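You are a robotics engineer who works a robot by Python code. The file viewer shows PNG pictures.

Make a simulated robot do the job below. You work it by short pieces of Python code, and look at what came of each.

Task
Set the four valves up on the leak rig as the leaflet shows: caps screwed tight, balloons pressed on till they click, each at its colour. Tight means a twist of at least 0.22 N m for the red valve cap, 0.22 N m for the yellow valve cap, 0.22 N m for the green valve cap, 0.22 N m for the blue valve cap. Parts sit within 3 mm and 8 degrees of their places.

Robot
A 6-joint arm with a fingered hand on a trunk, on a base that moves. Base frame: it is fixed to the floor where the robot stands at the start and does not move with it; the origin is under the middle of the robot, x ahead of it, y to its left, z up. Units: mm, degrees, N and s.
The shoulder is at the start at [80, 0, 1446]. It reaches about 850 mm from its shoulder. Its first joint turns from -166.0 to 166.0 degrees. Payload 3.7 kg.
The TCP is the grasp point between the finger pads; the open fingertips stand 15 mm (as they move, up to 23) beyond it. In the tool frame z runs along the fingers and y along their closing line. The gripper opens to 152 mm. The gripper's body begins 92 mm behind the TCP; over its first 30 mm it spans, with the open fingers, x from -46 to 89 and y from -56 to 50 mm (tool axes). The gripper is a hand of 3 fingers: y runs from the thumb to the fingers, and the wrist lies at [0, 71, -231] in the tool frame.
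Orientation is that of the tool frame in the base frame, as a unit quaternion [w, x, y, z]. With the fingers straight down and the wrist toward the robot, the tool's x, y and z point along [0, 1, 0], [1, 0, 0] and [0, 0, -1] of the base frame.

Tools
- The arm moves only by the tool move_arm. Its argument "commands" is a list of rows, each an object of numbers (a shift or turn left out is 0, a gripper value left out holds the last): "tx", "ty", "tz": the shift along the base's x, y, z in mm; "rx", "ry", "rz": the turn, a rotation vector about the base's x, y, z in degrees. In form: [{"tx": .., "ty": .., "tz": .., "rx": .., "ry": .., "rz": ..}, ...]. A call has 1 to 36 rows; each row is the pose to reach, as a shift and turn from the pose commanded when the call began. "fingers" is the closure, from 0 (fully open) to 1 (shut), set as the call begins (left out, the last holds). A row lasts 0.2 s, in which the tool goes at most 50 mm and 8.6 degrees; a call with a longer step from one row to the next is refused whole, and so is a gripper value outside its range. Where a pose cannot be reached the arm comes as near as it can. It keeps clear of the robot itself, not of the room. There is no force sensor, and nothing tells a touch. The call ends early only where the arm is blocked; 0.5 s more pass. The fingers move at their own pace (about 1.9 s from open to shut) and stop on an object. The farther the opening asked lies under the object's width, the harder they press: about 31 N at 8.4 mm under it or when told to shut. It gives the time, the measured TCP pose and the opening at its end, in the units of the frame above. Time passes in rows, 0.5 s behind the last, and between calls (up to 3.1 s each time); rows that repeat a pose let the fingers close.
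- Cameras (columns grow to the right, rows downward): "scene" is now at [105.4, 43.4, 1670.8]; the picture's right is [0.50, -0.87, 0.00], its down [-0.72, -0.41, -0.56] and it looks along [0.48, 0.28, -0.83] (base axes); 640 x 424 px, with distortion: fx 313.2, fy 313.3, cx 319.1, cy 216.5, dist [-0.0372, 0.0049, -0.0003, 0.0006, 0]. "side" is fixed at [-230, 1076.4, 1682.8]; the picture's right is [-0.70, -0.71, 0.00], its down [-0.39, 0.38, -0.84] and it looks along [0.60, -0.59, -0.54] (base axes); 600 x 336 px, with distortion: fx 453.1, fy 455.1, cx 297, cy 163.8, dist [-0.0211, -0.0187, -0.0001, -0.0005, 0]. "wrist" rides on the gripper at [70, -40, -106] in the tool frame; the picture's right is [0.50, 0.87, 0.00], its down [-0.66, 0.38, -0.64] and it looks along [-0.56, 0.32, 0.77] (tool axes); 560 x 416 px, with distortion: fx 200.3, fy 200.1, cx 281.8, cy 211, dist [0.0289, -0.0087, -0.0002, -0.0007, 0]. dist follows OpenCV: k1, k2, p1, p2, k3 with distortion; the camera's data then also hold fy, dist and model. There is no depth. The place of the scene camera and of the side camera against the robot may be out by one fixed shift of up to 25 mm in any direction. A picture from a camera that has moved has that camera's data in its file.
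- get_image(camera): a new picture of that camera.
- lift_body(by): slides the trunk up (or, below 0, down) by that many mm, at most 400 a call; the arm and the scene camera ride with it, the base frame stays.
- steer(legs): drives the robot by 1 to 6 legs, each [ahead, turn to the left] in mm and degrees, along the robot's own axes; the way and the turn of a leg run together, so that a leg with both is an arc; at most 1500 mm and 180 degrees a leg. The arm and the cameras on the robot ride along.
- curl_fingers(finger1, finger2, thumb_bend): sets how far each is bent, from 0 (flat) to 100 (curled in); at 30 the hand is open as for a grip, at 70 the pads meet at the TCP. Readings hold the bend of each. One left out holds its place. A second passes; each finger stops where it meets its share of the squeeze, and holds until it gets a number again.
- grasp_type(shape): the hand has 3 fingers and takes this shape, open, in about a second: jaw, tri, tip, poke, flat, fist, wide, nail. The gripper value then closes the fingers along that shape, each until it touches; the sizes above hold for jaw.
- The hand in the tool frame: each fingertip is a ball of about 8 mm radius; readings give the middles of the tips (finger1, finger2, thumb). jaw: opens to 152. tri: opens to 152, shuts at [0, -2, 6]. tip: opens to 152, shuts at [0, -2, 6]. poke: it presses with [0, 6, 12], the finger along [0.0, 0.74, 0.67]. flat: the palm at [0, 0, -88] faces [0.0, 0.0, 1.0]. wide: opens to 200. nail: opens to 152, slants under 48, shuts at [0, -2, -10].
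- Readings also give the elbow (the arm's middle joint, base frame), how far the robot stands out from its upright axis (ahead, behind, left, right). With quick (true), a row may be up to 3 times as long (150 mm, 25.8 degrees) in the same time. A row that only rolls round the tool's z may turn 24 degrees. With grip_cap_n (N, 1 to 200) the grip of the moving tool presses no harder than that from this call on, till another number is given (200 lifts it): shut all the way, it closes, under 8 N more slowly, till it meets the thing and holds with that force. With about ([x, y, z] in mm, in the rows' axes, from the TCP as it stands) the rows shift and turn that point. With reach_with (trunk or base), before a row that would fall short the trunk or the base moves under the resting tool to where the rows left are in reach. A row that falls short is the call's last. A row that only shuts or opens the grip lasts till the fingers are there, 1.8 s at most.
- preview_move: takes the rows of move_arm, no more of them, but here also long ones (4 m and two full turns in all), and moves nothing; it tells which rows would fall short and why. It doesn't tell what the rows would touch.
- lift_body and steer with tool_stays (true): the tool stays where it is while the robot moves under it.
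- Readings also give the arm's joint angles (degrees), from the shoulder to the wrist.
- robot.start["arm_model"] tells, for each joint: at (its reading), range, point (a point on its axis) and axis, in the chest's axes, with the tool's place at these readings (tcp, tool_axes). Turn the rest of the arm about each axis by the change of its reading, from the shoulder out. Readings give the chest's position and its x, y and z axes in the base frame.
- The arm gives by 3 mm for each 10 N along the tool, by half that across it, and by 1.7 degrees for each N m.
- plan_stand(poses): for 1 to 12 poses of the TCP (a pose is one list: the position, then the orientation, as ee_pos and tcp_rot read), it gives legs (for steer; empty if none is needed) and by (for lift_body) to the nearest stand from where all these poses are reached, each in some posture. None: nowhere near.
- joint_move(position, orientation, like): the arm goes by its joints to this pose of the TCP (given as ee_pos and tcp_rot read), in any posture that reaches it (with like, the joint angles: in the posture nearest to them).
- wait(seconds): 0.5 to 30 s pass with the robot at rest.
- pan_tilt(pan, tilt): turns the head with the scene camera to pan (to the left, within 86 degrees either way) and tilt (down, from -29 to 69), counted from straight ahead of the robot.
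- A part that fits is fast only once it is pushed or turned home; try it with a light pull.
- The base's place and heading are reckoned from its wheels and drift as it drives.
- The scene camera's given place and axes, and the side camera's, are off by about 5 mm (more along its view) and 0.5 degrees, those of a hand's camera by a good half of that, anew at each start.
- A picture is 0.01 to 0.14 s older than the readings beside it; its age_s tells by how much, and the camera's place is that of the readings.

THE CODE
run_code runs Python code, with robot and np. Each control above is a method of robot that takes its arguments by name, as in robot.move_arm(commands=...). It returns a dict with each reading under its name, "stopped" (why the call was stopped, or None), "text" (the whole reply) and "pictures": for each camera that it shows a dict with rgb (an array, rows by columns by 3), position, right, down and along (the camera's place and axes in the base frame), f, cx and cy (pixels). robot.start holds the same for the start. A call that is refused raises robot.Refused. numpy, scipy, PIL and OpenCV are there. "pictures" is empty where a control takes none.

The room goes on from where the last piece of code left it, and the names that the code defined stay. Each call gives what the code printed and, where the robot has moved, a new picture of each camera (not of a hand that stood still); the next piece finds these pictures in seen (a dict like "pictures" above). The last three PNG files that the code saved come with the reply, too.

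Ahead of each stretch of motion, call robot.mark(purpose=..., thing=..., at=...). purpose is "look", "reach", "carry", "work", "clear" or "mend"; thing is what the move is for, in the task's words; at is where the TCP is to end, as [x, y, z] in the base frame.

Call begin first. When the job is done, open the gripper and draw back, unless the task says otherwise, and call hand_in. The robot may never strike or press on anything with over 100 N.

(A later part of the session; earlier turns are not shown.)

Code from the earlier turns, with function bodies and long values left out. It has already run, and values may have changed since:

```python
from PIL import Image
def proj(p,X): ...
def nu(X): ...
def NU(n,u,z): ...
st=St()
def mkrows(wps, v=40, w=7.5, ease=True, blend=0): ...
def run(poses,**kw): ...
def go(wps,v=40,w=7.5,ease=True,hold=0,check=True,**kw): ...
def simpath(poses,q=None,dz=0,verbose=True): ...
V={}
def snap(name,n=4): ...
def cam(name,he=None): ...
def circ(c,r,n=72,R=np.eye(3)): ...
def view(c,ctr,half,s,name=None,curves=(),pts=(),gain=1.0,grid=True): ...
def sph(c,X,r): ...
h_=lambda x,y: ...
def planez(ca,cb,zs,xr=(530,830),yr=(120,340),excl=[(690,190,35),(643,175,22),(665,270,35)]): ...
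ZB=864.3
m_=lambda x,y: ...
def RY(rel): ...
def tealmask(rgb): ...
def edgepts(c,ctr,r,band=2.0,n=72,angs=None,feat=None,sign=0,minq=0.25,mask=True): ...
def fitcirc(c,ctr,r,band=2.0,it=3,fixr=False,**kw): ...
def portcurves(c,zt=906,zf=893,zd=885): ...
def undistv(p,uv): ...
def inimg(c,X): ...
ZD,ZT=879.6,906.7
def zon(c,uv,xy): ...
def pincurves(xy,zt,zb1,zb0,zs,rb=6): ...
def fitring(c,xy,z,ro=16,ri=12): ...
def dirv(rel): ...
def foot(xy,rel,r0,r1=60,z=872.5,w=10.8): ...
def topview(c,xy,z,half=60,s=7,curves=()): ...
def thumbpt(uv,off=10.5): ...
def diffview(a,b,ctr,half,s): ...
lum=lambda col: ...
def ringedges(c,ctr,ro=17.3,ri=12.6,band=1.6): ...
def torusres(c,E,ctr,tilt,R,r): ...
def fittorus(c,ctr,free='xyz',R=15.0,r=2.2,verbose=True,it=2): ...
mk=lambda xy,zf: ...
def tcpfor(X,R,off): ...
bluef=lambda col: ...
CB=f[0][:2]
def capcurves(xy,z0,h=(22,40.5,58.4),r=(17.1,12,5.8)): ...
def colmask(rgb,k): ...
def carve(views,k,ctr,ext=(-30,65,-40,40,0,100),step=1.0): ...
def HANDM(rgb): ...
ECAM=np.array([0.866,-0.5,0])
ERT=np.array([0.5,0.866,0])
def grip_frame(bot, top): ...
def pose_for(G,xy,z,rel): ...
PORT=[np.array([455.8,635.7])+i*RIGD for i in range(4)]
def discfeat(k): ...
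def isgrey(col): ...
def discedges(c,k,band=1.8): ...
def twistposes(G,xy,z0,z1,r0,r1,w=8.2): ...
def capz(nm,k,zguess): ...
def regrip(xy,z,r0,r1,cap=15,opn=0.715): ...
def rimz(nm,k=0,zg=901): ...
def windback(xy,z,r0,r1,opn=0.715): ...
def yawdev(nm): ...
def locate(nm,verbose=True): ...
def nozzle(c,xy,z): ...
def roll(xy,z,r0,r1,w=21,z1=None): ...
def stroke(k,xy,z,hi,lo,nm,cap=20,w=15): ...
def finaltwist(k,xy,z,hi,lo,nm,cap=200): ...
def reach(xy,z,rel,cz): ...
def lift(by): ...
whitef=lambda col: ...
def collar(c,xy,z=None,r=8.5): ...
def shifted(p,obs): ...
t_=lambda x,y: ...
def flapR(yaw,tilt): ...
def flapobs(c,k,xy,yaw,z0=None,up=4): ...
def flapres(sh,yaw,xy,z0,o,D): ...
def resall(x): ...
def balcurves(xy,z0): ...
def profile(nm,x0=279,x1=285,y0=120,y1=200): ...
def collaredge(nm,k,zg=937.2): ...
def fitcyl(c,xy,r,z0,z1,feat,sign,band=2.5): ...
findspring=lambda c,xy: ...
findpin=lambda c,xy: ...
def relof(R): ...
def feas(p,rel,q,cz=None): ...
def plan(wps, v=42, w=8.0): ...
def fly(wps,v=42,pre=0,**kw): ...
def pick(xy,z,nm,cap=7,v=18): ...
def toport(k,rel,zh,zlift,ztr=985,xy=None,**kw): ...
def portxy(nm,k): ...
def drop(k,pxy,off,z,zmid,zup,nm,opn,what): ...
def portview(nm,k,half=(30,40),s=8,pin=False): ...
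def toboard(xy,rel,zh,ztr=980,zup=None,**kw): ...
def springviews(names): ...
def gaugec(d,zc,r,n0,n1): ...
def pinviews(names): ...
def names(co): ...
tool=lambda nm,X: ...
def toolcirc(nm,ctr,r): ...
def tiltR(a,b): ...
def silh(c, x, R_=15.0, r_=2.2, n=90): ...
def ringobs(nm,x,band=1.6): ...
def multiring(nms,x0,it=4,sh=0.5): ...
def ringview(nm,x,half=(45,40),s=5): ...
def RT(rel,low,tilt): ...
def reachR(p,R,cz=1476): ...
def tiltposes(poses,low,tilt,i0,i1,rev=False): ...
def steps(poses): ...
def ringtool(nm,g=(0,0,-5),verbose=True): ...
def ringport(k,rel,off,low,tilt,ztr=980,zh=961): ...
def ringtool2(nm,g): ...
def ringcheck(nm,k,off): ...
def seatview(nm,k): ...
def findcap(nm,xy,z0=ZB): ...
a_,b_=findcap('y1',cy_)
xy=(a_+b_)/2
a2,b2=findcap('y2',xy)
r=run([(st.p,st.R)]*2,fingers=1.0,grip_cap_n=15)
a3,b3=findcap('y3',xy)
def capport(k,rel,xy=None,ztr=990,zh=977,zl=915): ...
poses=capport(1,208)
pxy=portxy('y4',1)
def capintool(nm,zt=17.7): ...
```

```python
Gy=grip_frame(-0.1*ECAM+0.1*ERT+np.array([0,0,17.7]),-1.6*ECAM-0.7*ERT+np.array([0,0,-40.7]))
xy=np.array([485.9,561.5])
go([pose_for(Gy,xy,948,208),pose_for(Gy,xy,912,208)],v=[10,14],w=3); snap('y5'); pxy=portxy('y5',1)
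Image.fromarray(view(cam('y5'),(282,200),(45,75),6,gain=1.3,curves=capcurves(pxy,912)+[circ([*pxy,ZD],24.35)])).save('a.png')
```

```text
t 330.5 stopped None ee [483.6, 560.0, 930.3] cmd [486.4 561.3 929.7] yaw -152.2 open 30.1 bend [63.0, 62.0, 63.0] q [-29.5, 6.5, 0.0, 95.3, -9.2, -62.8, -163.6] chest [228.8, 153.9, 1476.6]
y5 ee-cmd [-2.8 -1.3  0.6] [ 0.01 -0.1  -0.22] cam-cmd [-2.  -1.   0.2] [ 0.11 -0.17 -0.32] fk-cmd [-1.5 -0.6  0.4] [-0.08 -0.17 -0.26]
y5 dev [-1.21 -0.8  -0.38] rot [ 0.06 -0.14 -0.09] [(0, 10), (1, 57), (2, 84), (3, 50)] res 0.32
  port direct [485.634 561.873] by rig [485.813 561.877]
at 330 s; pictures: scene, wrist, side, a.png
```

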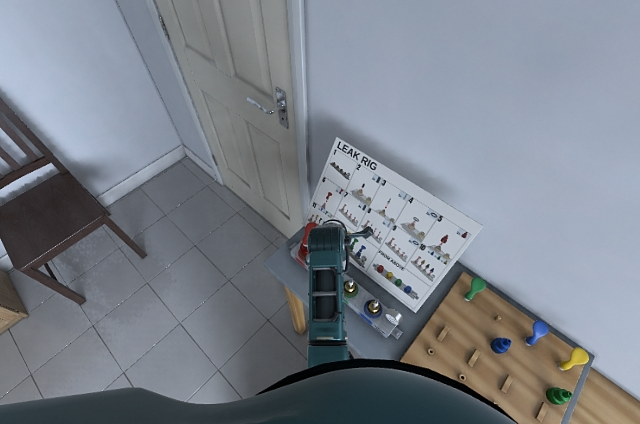

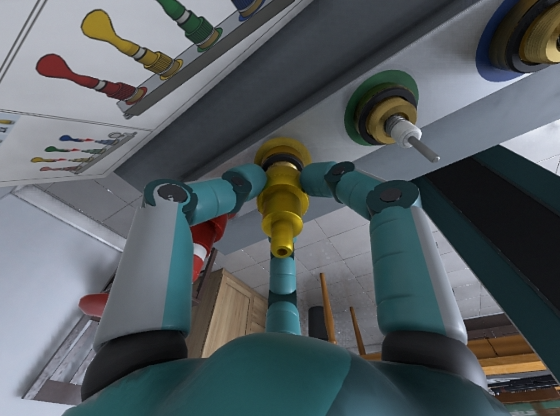

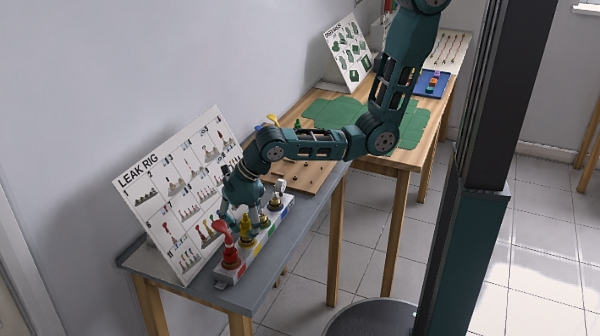

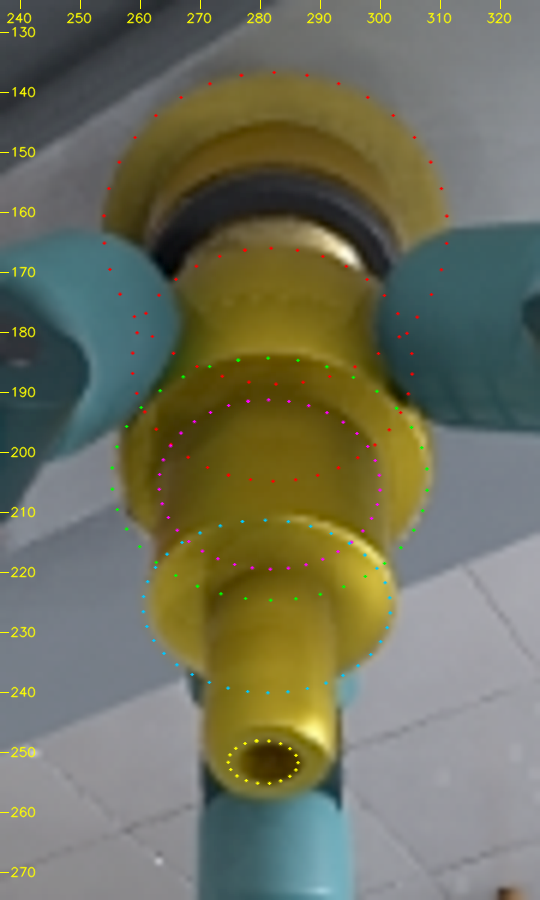

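```python
xy=np.array([485.6,561.8])
go([pose_for(Gy,xy,899.8,208)],v=4); snap('y6'); zz=capz('y6',1,901.5); print(st.last['fingertips'])
x,c=locate('y6',False)
Image.fromarray(view(c,(282,200),(45,75),6,gain=1.3,curves=capcurves(PORT[1],901.5)+[circ([*PORT[1],ZD],24.35)])).save('a.png')
```

```text
t 332.0 stopped None ee [484.1, 560.0, 918.8] cmd [486.1 561.6 917.5] yaw -152.2 open 30.5 bend [63.0, 62.0, 63.0] q [-29.6, 6.5, 0.0, 93.0, -9.5, -60.3, -163.1] chest [228.5, 153.4, 1476.6]
y6 ee-cmd [-2.  -1.6  1.3] [ 0.08 -0.25 -0.22] cam-cmd [-2.9 -1.3  1.5] [ 0.09 -0.33 -0.22] fk-cmd [-0.9  0.6  2.3] [ 0.11 -0.33 -0.2 ]
y6 dev [-1.06 -0.68  0.91] rot [ 0.08 -0.29 -0.05] [(0, 21), (1, 47), (2, 82), (3, 49)] res 0.33
  nozzle px [281.6 252.6] r 0.04 cap bottom z 901.80 miss 0.4
[[19.5, 10.6, 4.9], [-21.0, 11.7, 4.7], [-0.5, -21.3, 5.5]]
at 332 s; pictures: scene, wrist, side, a.png
```

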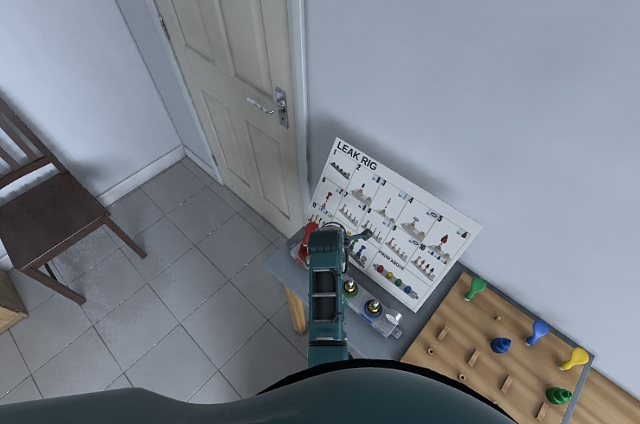

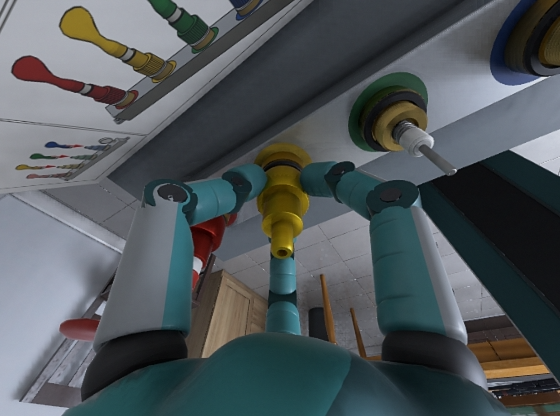

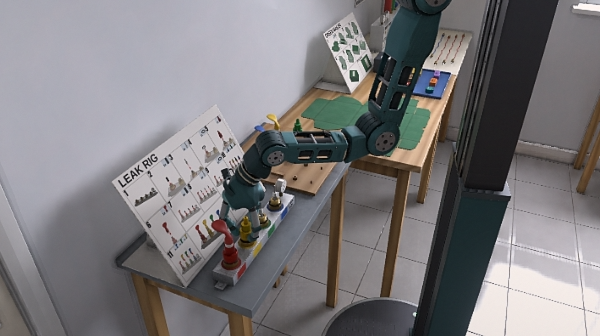

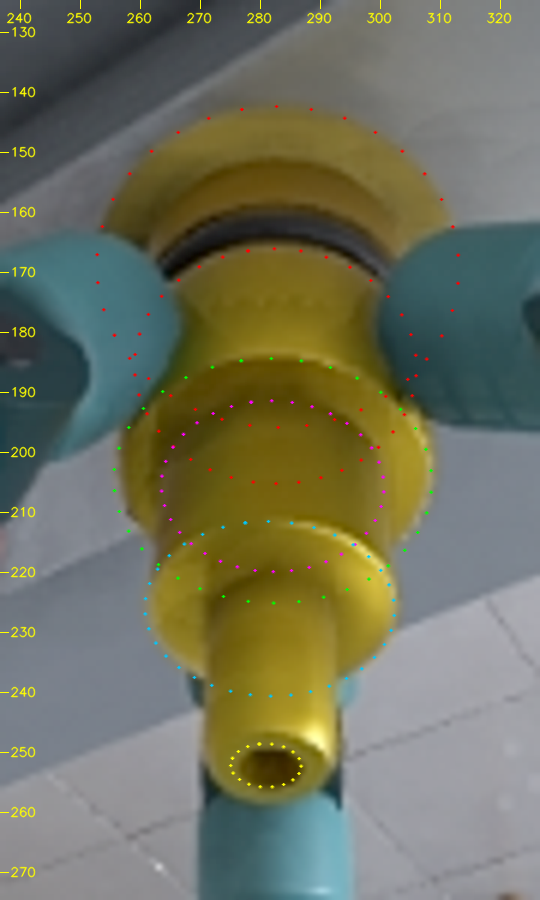

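```python
def xyof(tab,rel):
    rs=sorted(tab); return np.array([np.interp(rel,rs,[tab[r_][i] for r_ in rs]) for i in (0,1)])
TY={208:np.array([485.6,561.8]),102:np.array([484.8,560.7])}
robot.mark(purpose='work',thing='screw the yellow valve cap tight',at=[float(PORT[1][0]),float(PORT[1][1]),915.])
n_=13; poses=[pose_for(Gy,xyof(TY,208-106*(i+1)/n_),899.8-0.4*(i+1)/n_,208-106*(i+1)/n_) for i in range(n_)]
bad,Q=simpath(poses); assert not bad
run(poses); st.rel=102; snap('y7'); zz=capz('y7',1,901.3); print('yawdev',yawdev('y7'))
x,c=locate('y7',False)
Image.fromarray(view(c,(282,200),(45,75),6,gain=1.3,curves=capcurves(PORT[1],zz)+[circ([*PORT[1],ZD],24.35)])).save('a.png')
```

```text
bad [] min [ -38.    7.    0.   65.  -40. -112. -153.] max [-31.  25.   0.  92. -16. -62. -59.] end [ -36.   25.    0.   65.  -34. -112.  -59.]
t 335.1 stopped None ee [480.7, 559.1, 918.6] cmd [484.4 560.3 917.1] yaw 101.6 open 30.0 bend [63.0, 62.0, 63.0] q [-36.7, 25.2, 0.0, 65.3, -34.4, -112.4, -58.8] chest [228.5, 153.6, 1476.6]
y7 ee-cmd [-3.7 -1.2  1.5] [ 0.05 -0.01 -0.37] cam-cmd [-4.1 -2.2  0.7] [-0.03 -0.16 -0.36] fk-cmd [-2.3  0.8  2.3] [ 0.05 -0.08 -0.23]
y7 dev [-0.18  0.37  0.85] rot [ 0.02 -0.08 -0.17] [(0, 49), (1, 46), (2, 83), (3, 32)] res 0.32
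  nozzle px [281.5 252.8] r 0.12 cap bottom z 901.25 miss 0.31
yawdev -0.37
at 335 s; pictures: scene, wrist, side, a.png
```

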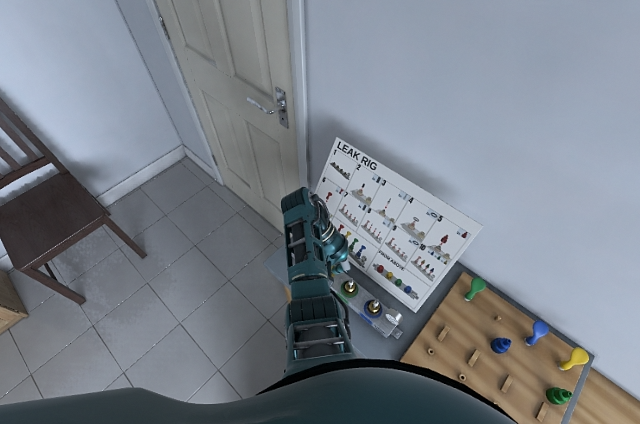

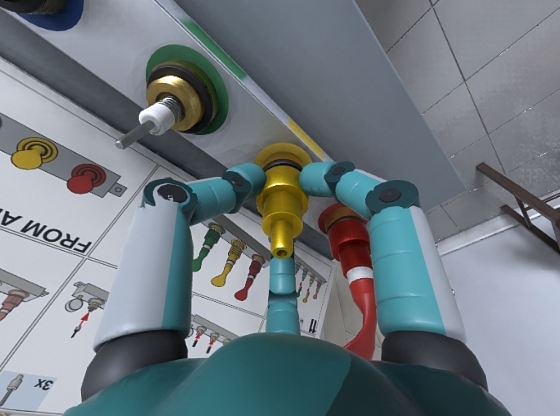

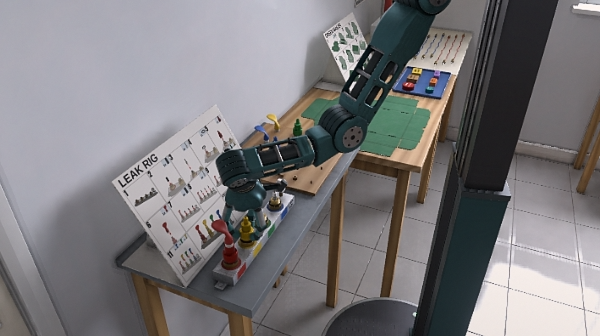

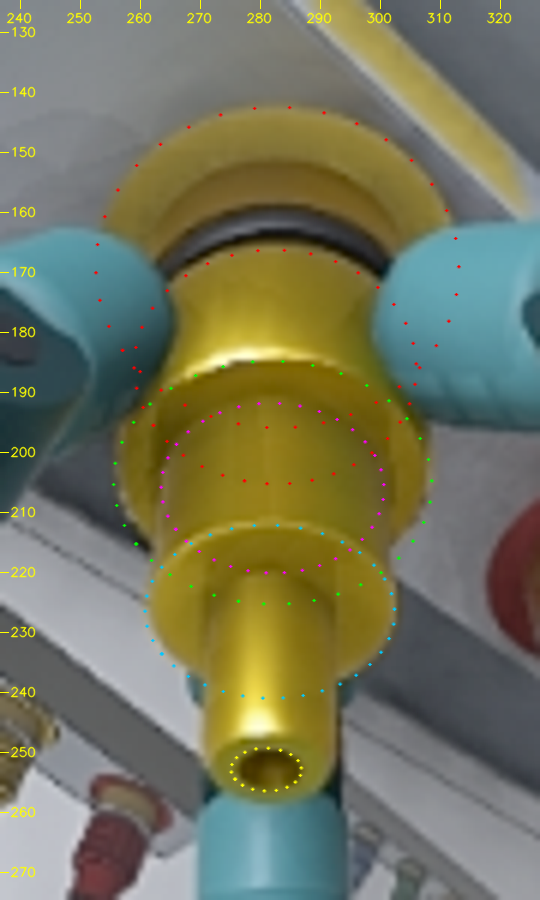

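```python
def rollposes(tab,z0,z1,r0_,r1_,w,h):
    n=int(np.ceil(abs(r1_-r0_)/w)); return [(np.array([*xyof(tab,r0_+(r1_-r0_)*(i+1)/n),z0+(z1-z0)*(i+1)/n+h]),RY(r0_+(r1_-r0_)*(i+1)/n)) for i in range(n)]
def stroke2(k,tab,z,hi,lo,nm,cap=20,opn=0.735,h=17.7,wb=15.5,wf=15.5):
    p_=np.array([*xyof(tab,st.rel),z+h]);sink=1.5*(hi-lo)/360
    run([(p_,RY(st.rel))]*2+rollposes(tab,z,z,st.rel,hi,wb,h),fingers=opn); o1=st.last['opening']
    run([(st.p,st.R)]*2,fingers=1.0,grip_cap_n=cap)
    run(rollposes(tab,z,z-sink,hi,lo,wf,h)); st.rel=lo
    snap(nm); zz=capz(nm,k,z-sink); print('== open',o1,'YAWDEV',yawdev(nm),'cap z',round(zz,2)); return zz
zz=stroke2(1,TY,901.0,208,102,'y8')
```

```text
t 337.4 stopped None ee [483.8, 560.6, 920.4] cmd [485.6 561.8 918.7] yaw -152.0 open 39.0 bend [60.0, 60.0, 60.0] q [-30.7, 6.7, 0.0, 92.8, -11.4, -60.8, -162.7] chest [228.9, 153.6, 1476.6]
t 338.5 stopped None ee [482.6, 560.7, 919.9] cmd [485.6 561.8 918.7] yaw -152.2 open 30.1 bend [63.0, 62.0, 62.0] q [-30.7, 6.7, 0.0, 92.7, -11.5, -60.8, -162.4] chest [228.8, 154.0, 1476.5]
t 340.5 stopped None ee [481.4, 558.3, 919.2] cmd [484.8 560.7 918.3] yaw 101.8 open 30.4 bend [63.0, 62.0, 62.0] q [-36.0, 26.5, 0.0, 63.0, -33.7, -112.4, -59.9] chest [228.0, 154.0, 1476.5]
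y8 ee-cmd [-3.4 -2.4  0.9] [-0.14  0.08 -0.15] cam-cmd [-2.9 -2.9  0.3] [-0.08  0.12 -0.21] fk-cmd [-1.8 -0.2  0.5] [-0.1   0.13 -0.09]
y8 dev [ 0.11  0.08 -0.73] rot [-0.12  0.1  -0.  ] [(0, 49), (1, 44), (2, 83), (3, 32)] res 0.31
  nozzle px [283.5 251. ] r 0.12 cap bottom z 900.94 miss 0.13
== open 39.0 YAWDEV -0.18 cap z 900.94
at 340 s; pictures: scene, wrist, side
```

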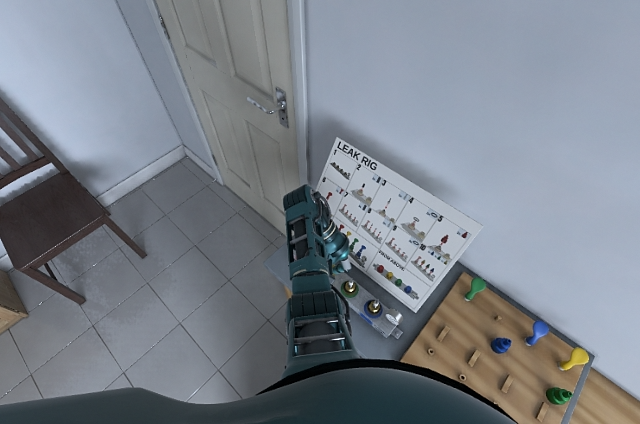

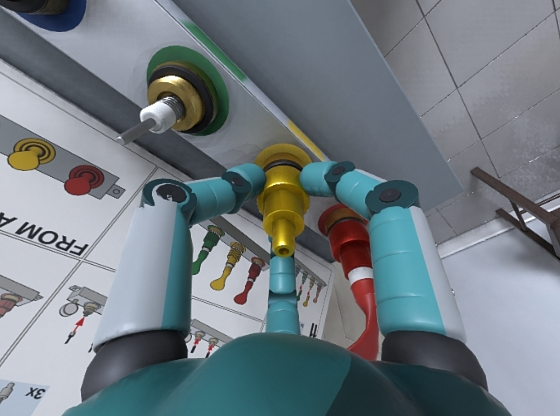

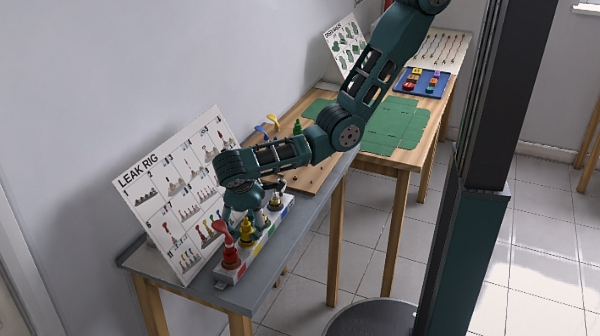

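```python
import io,contextlib
def quiet(f_,*a,**k):
    b=io.StringIO()
    with contextlib.redirect_stdout(b): r_=f_(*a,**k)
    print('\n'.join(l for l in b.getvalue().splitlines() if l.startswith(('==','!!')) or ' dev ' in l or 'nozzle' in l)); return r_
for i in range(9,14):
    zp=zz; zz=quiet(stroke2,1,TY,zz-0.1,208,102,f'y{i}')
    if yawdev(f'y{i}')>0.2 or zz<897.3: break
```

```text
y9 dev [ 0.42  0.39 -0.4 ] rot [0.11 0.04 0.07] [(0, 53), (1, 46), (2, 85), (3, 32)] res 0.3
  nozzle px [284.1 249.8] r 0.05 cap bottom z 900.56 miss 0.3
== open 40.7 YAWDEV -0.07 cap z 900.56
y10 dev [-0.04  0.73  0.51] rot [-0.1   0.01 -0.17] [(0, 50), (1, 46), (2, 85), (3, 32)] res 0.31
  nozzle px [282.5 247.8] r 0.06 cap bottom z 899.99 miss 0.09
== open 40.1 YAWDEV -0.25 cap z 899.99
y11 dev [-0.18 -0.17 -0.99] rot [ 0.04 -0.17 -0.01] [(0, 49), (1, 44), (2, 84), (3, 32)] res 0.34
  nozzle px [283.2 251.7] r 0.02 cap bottom z 899.61 miss 0.29
== open 39.7 YAWDEV -0.19 cap z 899.61
y12 dev [-0.1   0.26 -0.49] rot [-0.15 -0.12  0.01] [(0, 47), (1, 44), (2, 85), (3, 32)] res 0.35
  nozzle px [283.3 250.2] r 0.09 cap bottom z 899.18 miss 0.47
== open 40.3 YAWDEV -0.18 cap z 899.18
y13 dev [-0.06  0.85  0.1 ] rot [-0.29 -0.02 -0.04] [(0, 49), (1, 44), (2, 84), (3, 32)] res 0.32
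  nozzle px [282.5 248.4] r 0.04 cap bottom z 898.76 miss 0.28
== open 40.0 YAWDEV -0.25 cap z 898.76
at 373 s; pictures: scene, wrist, side
```

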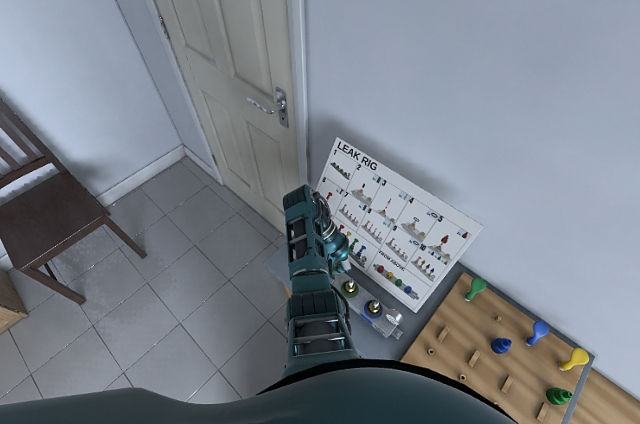

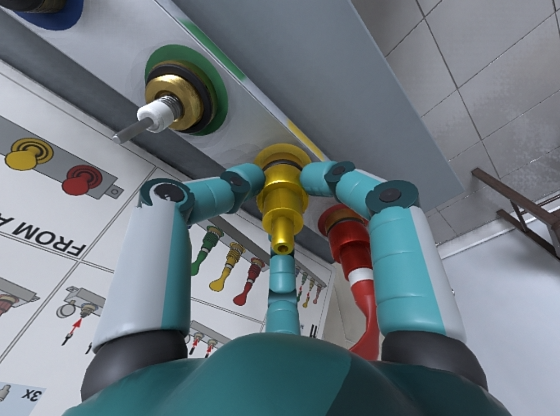

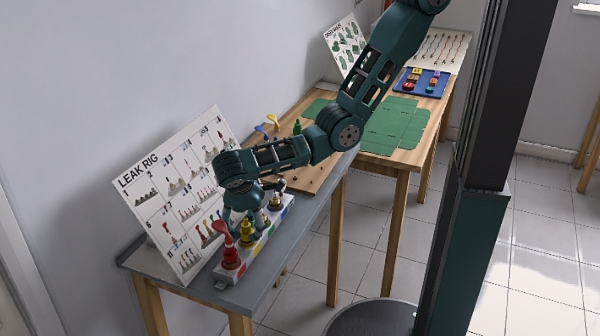

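```python
for i in range(14,17):
    zp=zz; zz=quiet(stroke2,1,TY,zz-0.1,208,102,f'y{i}')
    if yawdev(f'y{i}')>0.1 or zz<897.2: break
```

```text
y14 dev [0.19 0.24 0.45] rot [-0.1   0.08  0.06] [(0, 46), (1, 44), (2, 84), (3, 32)] res 0.35
  nozzle px [283.7 248.5] r 0.07 cap bottom z 898.31 miss 0.27
== open 39.6 YAWDEV -0.12 cap z 898.31
y15 dev [ 0.52 -0.15 -0.52] rot [-0.02 -0.3  -0.02] [(0, 50), (1, 43), (2, 85), (3, 32)] res 0.34
  nozzle px [284.5 250.5] r 0.09 cap bottom z 897.87 miss 0.42
== open 39.5 YAWDEV -0.06 cap z 897.87
y16 dev [0.3  1.19 0.75] rot [-0.36 -0.04 -0.06] [(0, 50), (1, 45), (2, 85), (3, 31)] res 0.36
  nozzle px [282.9 246.8] r 0.06 cap bottom z 897.47 miss 0.33
== open 41.7 YAWDEV -0.19 cap z 897.47
at 394 s; pictures: scene, wrist, side
```

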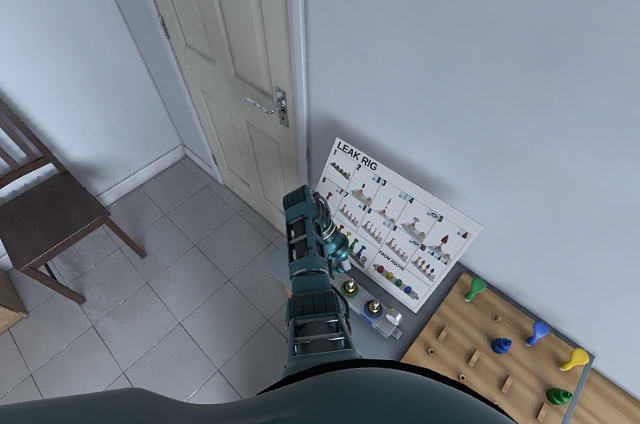

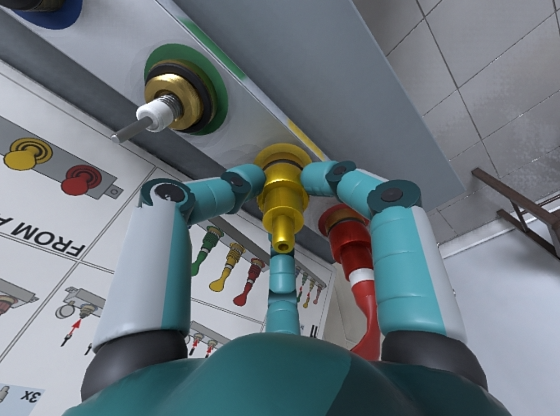

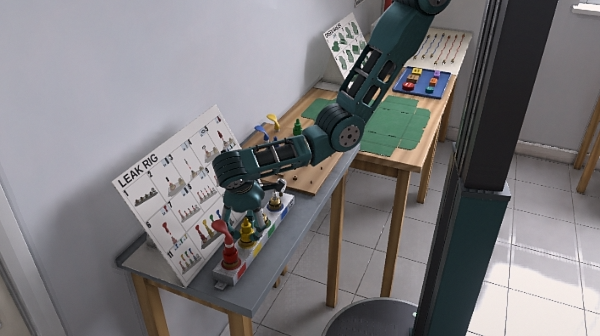

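```python
with contextlib.redirect_stdout(io.StringIO()):
    o_=[(nm,round(capz(nm,0,V[nm]['p'][2]-18.5 if nm not in('c24','c24a','c25') else 896.9),2),yawdev(nm),V[nm]['dev'].round(2).tolist()) for nm in ['c7','c8','c10','c12','c14','c16','c17','c18','c19','c20','c21','c22','c23','c24a','c24','c25']]
for a in o_: print(a)
```

```text
('c7', np.float64(899.51), -0.34, [1.41, -0.28, 4.67, 0.22, -0.43, -0.11])
('c8', np.float64(898.79), -0.02, [0.5, -0.54, 2.08, -0.26, 0.24, 0.07])
('c10', np.float64(900.57), 0.11, [0.23, 0.22, 0.06, 0.1, -0.05, 0.35])
('c12', np.float64(898.3), 0.15, [-0.43, 0.34, 0.86, 0.12, -0.24, 0.35])
('c14', np.float64(899.69), -0.15, [-0.04, -0.66, 0.09, -0.06, -0.03, -0.0])
('c16', np.float64(899.28), -0.12, [0.26, 0.16, -1.35, -0.07, -0.01, 0.24])
('c17', np.float64(898.82), 0.15, [-0.96, -0.7, -1.01, 0.05, 0.12, 0.21])
('c18', np.float64(898.37), 0.06, [-0.38, 0.68, -2.26, -0.23, -0.37, 0.18])
('c19', np.float64(897.94), -0.19, [-0.65, 0.3, -1.9, -0.01, -0.14, -0.05])
('c20', np.float64(897.64), -0.02, [-1.18, -0.13, -2.5, 0.05, 0.19, 0.13])
('c21', np.float64(897.13), 0.01, [0.19, -0.32, -2.01, -0.24, -0.35, 0.1])
('c22', np.float64(896.73), -0.1, [-0.75, -0.35, -2.1, -0.36, -0.3, 0.03])
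('c23', np.float64(896.6), 0.44, [3.03, -2.45, -2.48, -0.08, -0.25, 0.72])
('c24a', np.float64(896.89), -0.34, [0.26, 0.29, -1.18, 0.05, -0.06, -0.08])
('c24', np.float64(896.66), 0.49, [1.06, -1.33, 2.27, 0.55, 0.04, 0.78])
('c25', np.float64(896.86), -0.03, [0.44, 0.19, -0.83, -0.06, -0.15, 0.24])
at 394 s; pictures: none, as the robot has not moved
```

```python
zz=quiet(stroke2,1,TY,zz-0.1,208,102,'y17')
def firm(k,tab,z,hi,lo,nm,opn=0.735,h=17.7,wb=15.5,wf=7.5,regrip=True):
    if regrip:
        p_=np.array([*xyof(tab,st.rel),z+h])
        run([(p_,RY(st.rel))]*2+rollposes(tab,z,z,st.rel,hi,wb,h),fingers=opn)
        run([(st.p,st.R)]*2,fingers=1.0,grip_cap_n=200); snap(nm+'a'); za=capz(nm+'a',k,z); print('== before: yaw',yawdev(nm+'a'),V[nm+'a']['dev'][5].round(2),'z',round(za,2),'open',st.last['opening'])
    run(rollposes(tab,z,z-1.5*(hi-lo)/360,hi,lo,wf,h)); st.rel=lo
    snap(nm); zz=capz(nm,k,z); print('== after: yaw',yawdev(nm),V[nm]['dev'][5].round(2),'z',round(zz,2),'open',st.last['opening'],st.last['fingertips']); return zz
if yawdev('y17')<0.1: zz=quiet(firm,1,TY,zz-0.05,208,140,'y18',wf=10)
```

```text
y17 dev [ 1.97 -0.8   2.5 ] rot [ 0.04 -0.35  0.65] [(0, 54), (1, 45), (2, 85), (3, 31)] res 0.36
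  nozzle px [287.4 246. ] r 0.02 cap bottom z 897.13 miss 0.35
== open 39.9 YAWDEV 0.52 cap z 897.13
at 400 s; pictures: scene, wrist, side
```

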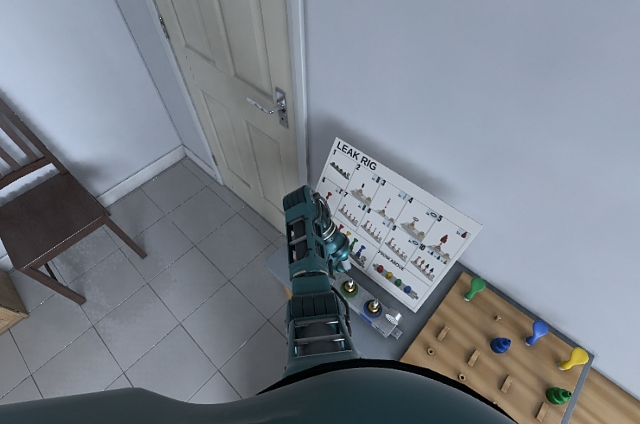

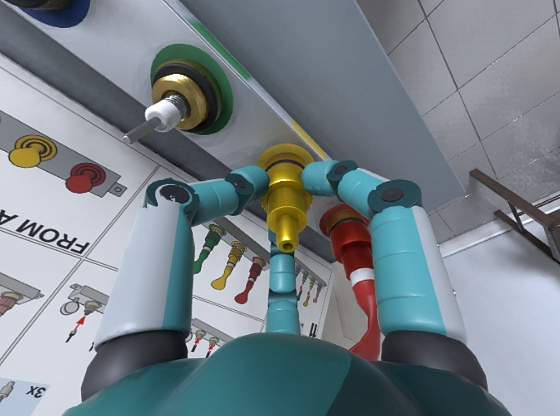

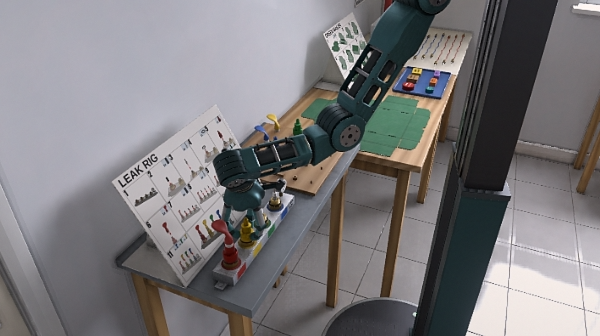

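```python
zz=quiet(firm,1,TY,897.3,196,180,'y18',wf=4)
```

```text
y18a dev [-0.42 -0.41 -1.33] rot [-0.18 -0.    0.02] [(0, 42), (1, 41), (2, 85), (3, 31)] res 0.32
  nozzle px [283.9 251.2] r 0.09 cap bottom z 896.94 miss 0.31
== before: yaw -0.21 0.02 z 896.94 open 31.1
y18 dev [-0.84 -0.59 -0.34] rot [-0.07 -0.05  0.74] [(0, 71), (1, 43), (2, 90)] res 0.35
  nozzle px [282.8 249.6] r 0.07 cap bottom z 897.11 miss 0.37
== after: yaw 0.41 0.74 z 897.11 open 30.5 [[18.3, 11.1, 6.1], [-20.5, 11.0, 5.2], [-0.8, -21.1, 5.7]]
at 406 s; pictures: scene, wrist, side
```

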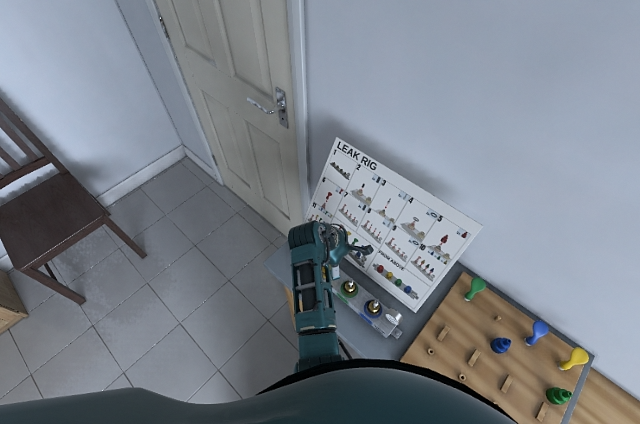

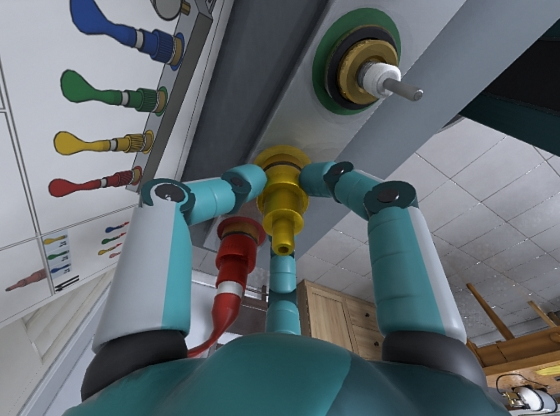

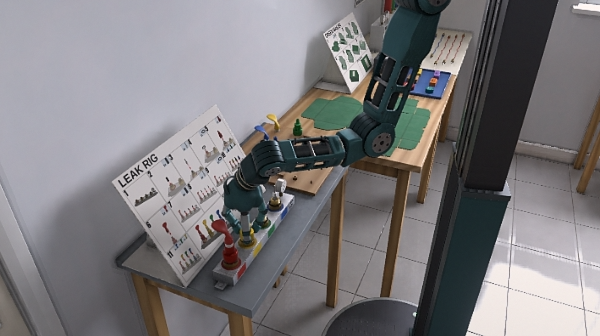

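```python
for nm in ['n1','n2a','y1','y2','u1','u4','q1','q2','q5']:
    out=[]
    for g_ in ((777,-259),(792,-108)):
        try:
            c=cam(nm);xy=NU(*g_,0)[:2];uv=proj(c,np.r_[xy,922.7][None])[0]
            out.append(uv.round().tolist())
        except Exception as e: out.append(None)
    print(nm,out)
Image.fromarray(np.hstack([view(cam(nm),NU(777,-259,893),(50,50),4,gain=1.5,curves=capcurves(NU(777,-259,0)[:2],ZB)) for nm in ('n1','y1','u1','u4')])).save('a.png')
for cz in (1476,1450,1420):
    print(cz,[(r_,reach(NU(777,-259,0)[:2],882,r_,cz)) for r_ in (70,90,100,110,120)])
print('blue',[(r_,reach(CB,882,r_,1476)) for r_ in (90,100,110,120,130,140)])
```

```text
n1 [[16.0, 152.0], [196.0, 287.0]]
n2a [[-60.0, 191.0], [183.0, 326.0]]
y1 [[51.0, 214.0], [213.0, 281.0]]
y2 [[-41.0, 283.0], [193.0, 343.0]]
u1 [[213.0, 278.0], [367.0, 268.0]]
u4 [[208.0, 290.0], [368.0, 282.0]]
q1 [[179.0, 231.0], [292.0, 351.0]]
q2 [[155.0, 275.0], [294.0, 404.0]]
q5 [[172.0, 243.0], [292.0, 367.0]]
1476 [(70, None), (90, None), (100, None), (110, [47, 47, 0, 14, -42, -34, -114]), (120, [48, 41, 0, 28, -28, -35, -137])]
1450 [(70, None), (90, [45, 49, 0, 16, -44, -51, -97]), (100, [45, 42, 0, 33, -37, -51, -115]), (110, [47, 38, 0, 39, -31, -48, -129]), (120, [48, 36, 0, 43, -23, -45, -144])]
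1420 [(70, None), (90, [45, 41, 0, 40, -38, -63, -110]), (100, [45, 38, 0, 47, -33, -60, -122]), (110, [47, 36, 0, 51, -27, -56, -134]), (120, [48, 34, 0, 54, -20, -53, -148])]
blue [(90, [27, 32, 0, 45, -41, -71, -93]), (100, [28, 29, 0, 51, -40, -66, -103]), (110, [29, 26, 0, 55, -37, -61, -114]), (120, [30, 24, 0, 59, -32, -56, -125]), (130, [31, 22, 0, 62, -26, -52, -138]), (140, [33, 21, 0, 64, -17, -48, -152])]
at 406 s; pictures: a.png
```

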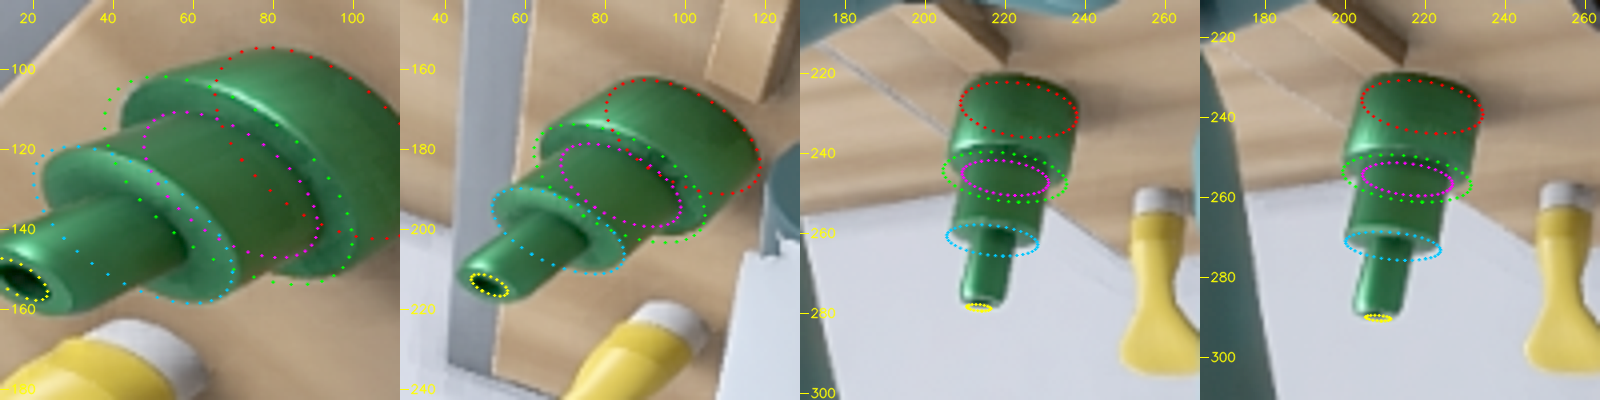

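```python
robot.mark(purpose='clear',thing='yellow valve cap',at=[float(st.p[0]),float(st.p[1]),984.])
run([(st.p,st.R)]*3+mkrows([([*st.p[:2],984],st.R)],v=24),fingers=0.72); snap('y19'); zz=capz('y19',1,897)
cg_=NU(774.5,-257,0)[:2]
robot.mark(purpose='reach',thing='green valve cap',at=[float(cg_[0]),float(cg_[1]),887.])
s_=nu(st.p);e_=nu([*cg_,0])
wps=[(NU(s_[0]-10,s_[1]-45,986),178),(NU(680,20,984),155),(NU(e_[0]-22,e_[1]+55,975),130),(np.array([*cg_,956.]),127),(np.array([*cg_,944.]),127)]
fly(wps,v=[32,46,46,28,14],fingers=0.715); snap('g1'); a_,b_=findcap('g1',cg_); print(nu([*a_,0]))
Image.fromarray(np.hstack([view(cam('g1'),[*a_,ZB+30],(50,50),7,gain=1.5,curves=capcurves(a_,ZB)),topview(cam('g1'),a_,872.3,50,7,curves=foot(a_,127,21,45,z=872.3))])).save('a.png')
```

```text
t 408.9 stopped None ee [484.1, 559.4, 985.7] cmd [485.4 561.5 984. ] yaw -180.1 open 42.4 bend [59.0, 59.0, 59.0] q [-35.6, 11.3, 0.0, 101.1, -29.1, -84.1, -136.0] chest [227.0, 154.6, 1477.0]
y19 ee-cmd [-1.3 -2.1  1.7] [-0.03 -0.25 -0.11] cam-cmd [-2.  -1.9  1.8] [-0.1  -0.21 -0.19] fk-cmd [-1.7 -0.1  2.1] [-0.07 -0.19 -0.06]
y19 dev [-1.2  -0.82  0.15] rot [-0.07 -0.23  0.12] [(0, 43), (1, 80), (2, 118)] res 0.27
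  nozzle px [282.  178.6] r 0.01 cap bottom z 897.15 miss 0.4
rows 17 [179, 178, 174, 170, 167, 163, 159, 155, 151, 146, 141, 136, 131, 129, 128, 127, 127]
t 412.8 stopped None ee [811.8, 44.5, 945.7] cmd [814.7  46.4 944. ] yaw 127.1 open 42.4 bend [59.0, 59.0, 59.0] q [48.8, 32.1, 0.0, 59.2, -13.4, -53.4, -158.8] chest [227.0, 154.7, 1477.1]
g1 ee-cmd [-2.9 -1.9  1.7] [0.14 0.21 0.05] cam-cmd [-3.4 -0.9  2.1] [0.06 0.17 0.04] fk-cmd [-0.7  0.1  2.8] [0.06 0.07 0.11]
  nozzle [816.22  45.86 922.7 ] 0.28 base rim (array([818.311,  43.801, 864.3  ]), 17.1, 41, 0.14)
[ 775.718 -258.024    0.   ]
at 413 s; pictures: scene, wrist, side, a.png
```

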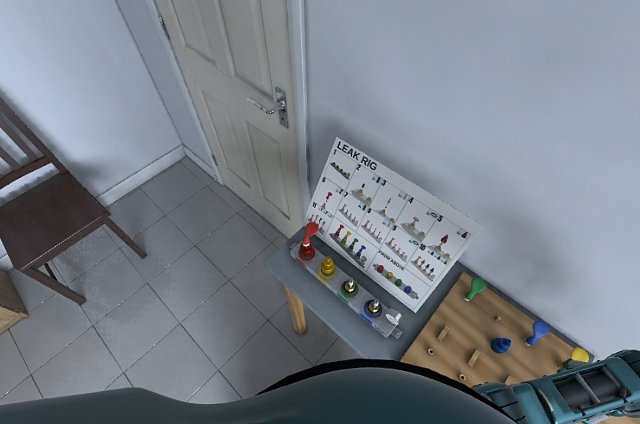

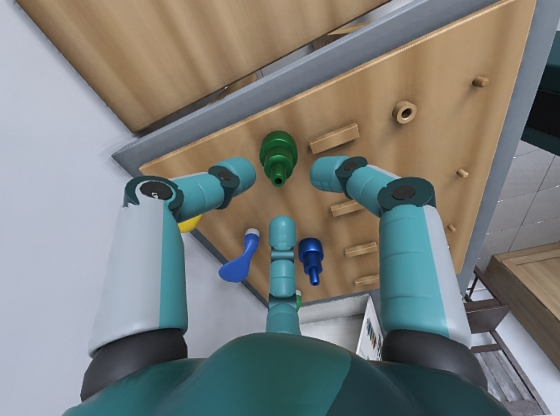

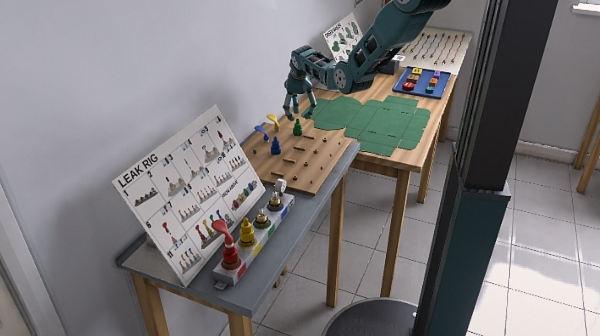

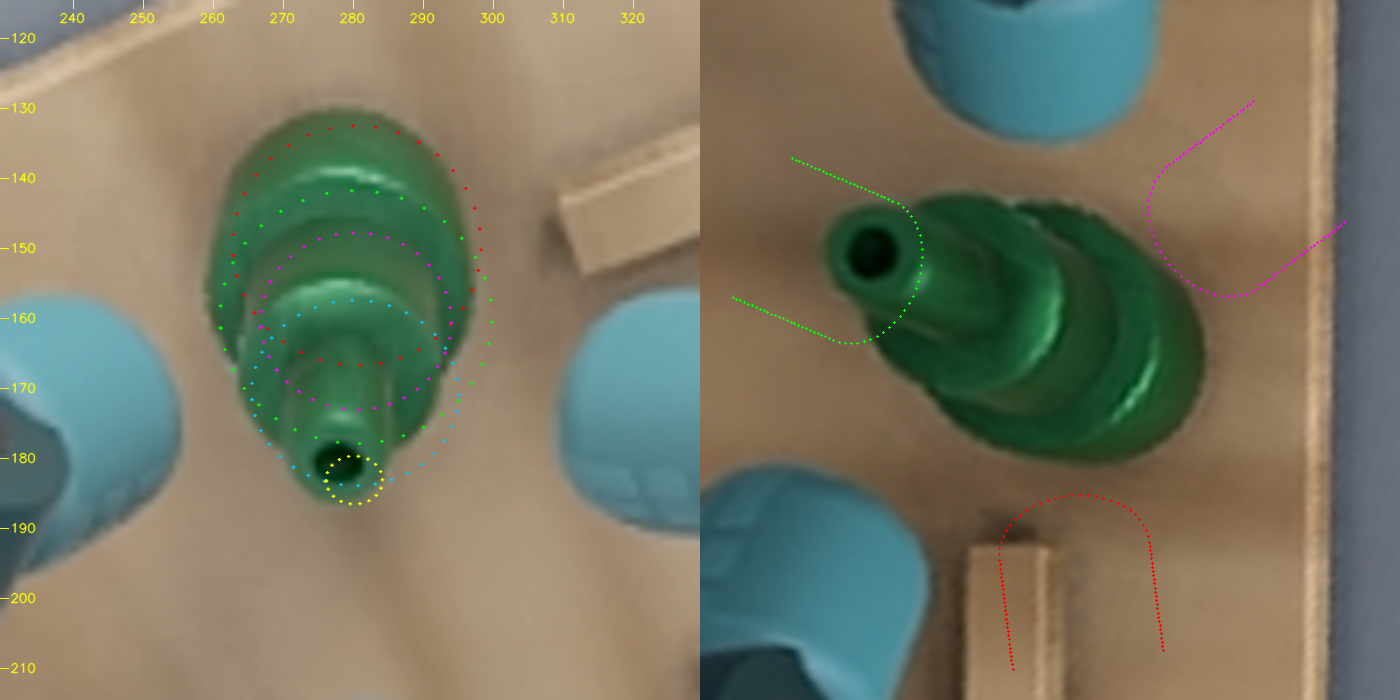

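```python
a_,b_=findcap('g1',b_,ZB-1.0)
xy=(a_+b_)/2; print(xy,nu([*xy,0]))
assert np.linalg.norm(a_-b_)<1.5
go([([*xy,925],st.R),([*xy,886.2],st.R)],v=[14,18]); snap('g2'); a2,b2=findcap('g2',xy,ZB-1.0)
for q_ in (a2,b2):
    d_=np.r_[q_-st.p[:2],0]@st.R; print('cam/right',(d_@ECAM).round(2),(d_@ERT).round(2))
Image.fromarray(view(cam('g2'),[*xy,ZB+35],(50,60),6,gain=1.5,curves=capcurves(xy,ZB-1))).save('a.png')
```

```text
nozzle [817.85  44.38 921.7 ] 0.09 base rim (array([818.335,  44.087, 863.3  ]), 17.1, 41, 0.11)
[818.092  44.233] [ 776.86  -260.228    0.   ]
t 414.1 stopped None ee [815.4, 43.3, 887.0] cmd [818.1  44.2 886.2] yaw 127.1 open 42.4 bend [59.0, 59.0, 59.0] q [48.9, 37.8, 0.0, 35.2, -18.4, -35.8, -151.9] chest [227.3, 154.4, 1477.1]
g2 ee-cmd [-2.7 -0.9  0.8] [0.14 0.21 0.05] cam-cmd [-2.  -0.5  2.2] [0.06 0.1  0.11] fk-cmd [-1.3  0.6  1.9] [0.07 0.14 0.15]
  nozzle [817.4   44.44 921.7 ] 0.08 base rim (array([817.819,  43.968, 863.3  ]), 17.1, 41, 0.13)
cam/right -0.19 0.7
cam/right 0.27 0.27
at 414 s; pictures: scene, wrist, side, a.png
```

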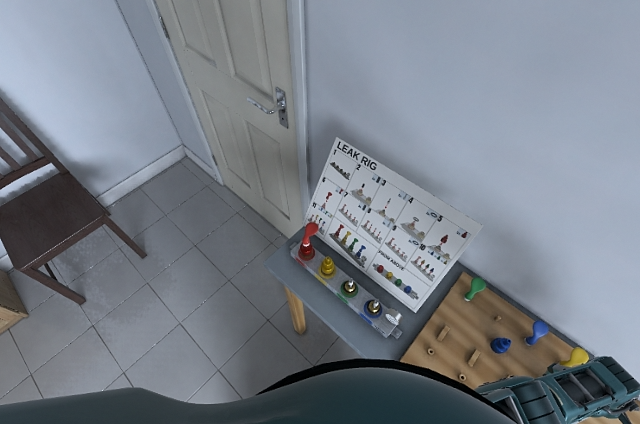

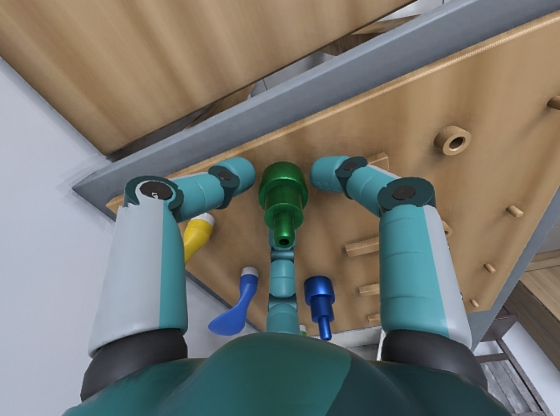

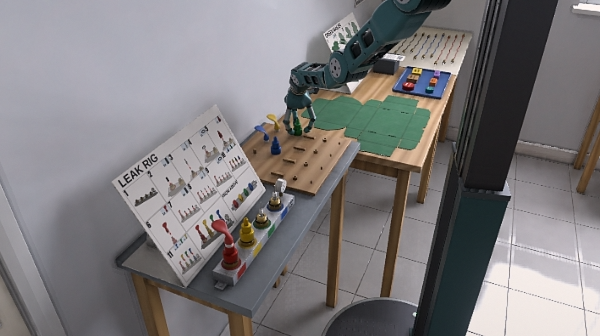

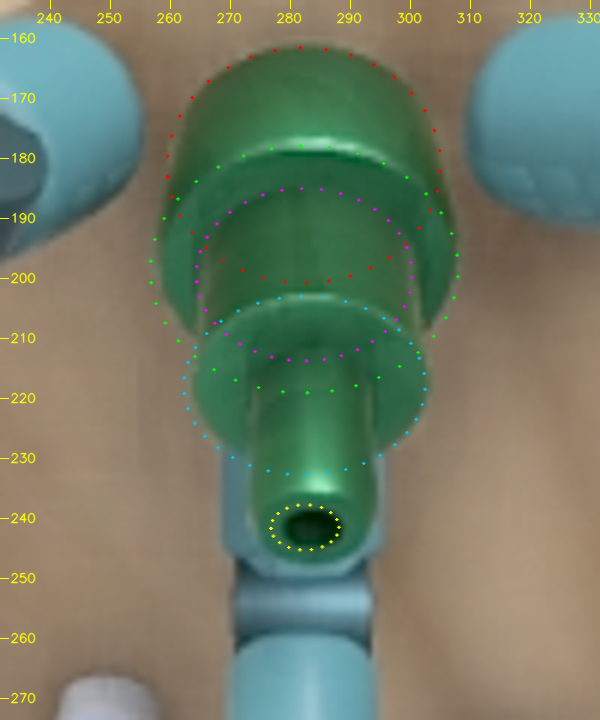

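```python
r=run([(st.p,st.R)]*2,fingers=1.0,grip_cap_n=15); snap('g3'); print(r['fingertips']); bot,top=capintool('g3',22.9)
print([(r_,reach(PORT[2],z_,r_,1477)) for r_ in (95,98,100,198,200,203) for z_ in (915,982)])
if 26<r['opening']<34:
    robot.mark(purpose='carry',thing='green valve cap onto the green port',at=[float(PORT[2][0]),float(PORT[2][1]),923.])
    poses=capport(2,198,ztr=995,zh=982,zl=925); print(len(poses),[(nu(p_).round().astype(int).tolist(),int(round(relof(R_)))) for p_,R_ in poses])
```

```text
t 416.0 stopped None ee [815.9, 43.0, 887.3] cmd [818.1  44.2 886.2] yaw 127.1 open 29.3 bend [63.0, 62.0, 62.0] q [48.9, 38.0, 0.0, 34.9, -18.4, -35.8, -151.9] chest [227.4, 154.4, 1477.1]
g3 ee-cmd [-2.2 -1.2  1.1] [0.14 0.21 0.05] cam-cmd [-1.5 -0.8  2.5] [0.06 0.1  0.1 ] fk-cmd [-1.   0.5  2.2] [0.1  0.24 0.15]
[[18.9, 11.6, 6.3], [-19.8, 12.7, 6.2], [0.1, -21.4, 6.0]]
  nozzle [817.65  45.61 921.7 ] 0.08 base rim (array([818.081,  43.967, 863.3  ]), 17.1, 23, 0.1)
  top cam/right -1.37 0.48 bottom 0.27 0.0
[(95, None), (95, None), (98, [-28, 16, 0, 78, -36, -114, -67]), (98, None), (100, [-28, 16, 0, 79, -37, -113, -69]), (100, None), (198, [-21, -1, 0, 101, -12, -62, -162]), (198, [-21, 1, 0, 114, -11, -76, -165]), (200, [-21, -1, 0, 101, -10, -61, -165]), (200, [-21, 0, 0, 114, -9, -76, -167]), (203, [-20, -2, 0, 101, -7, -61, -169]), (203, [-20, 0, 0, 114, -7, -75, -171])]
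18 [([777, -260, 897], 127), ([777, -260, 916], 127), ([768, -248, 936], 128), ([752, -225, 957], 130), ([736, -202, 978], 133), ([726, -161, 981], 138), ([717, -119, 983], 142), ([708, -76, 984], 146), ([698, -33, 986], 152), ([689, 9, 988], 159), ([680, 52, 989], 165), ([671, 95, 991], 171), ([662, 137, 992], 178), ([653, 180, 994], 184), ([645, 221, 995], 191), ([652, 247, 992], 193), ([656, 263, 986], 196), ([656, 263, 982], 198)]
at 416 s; pictures: scene, wrist, side
```

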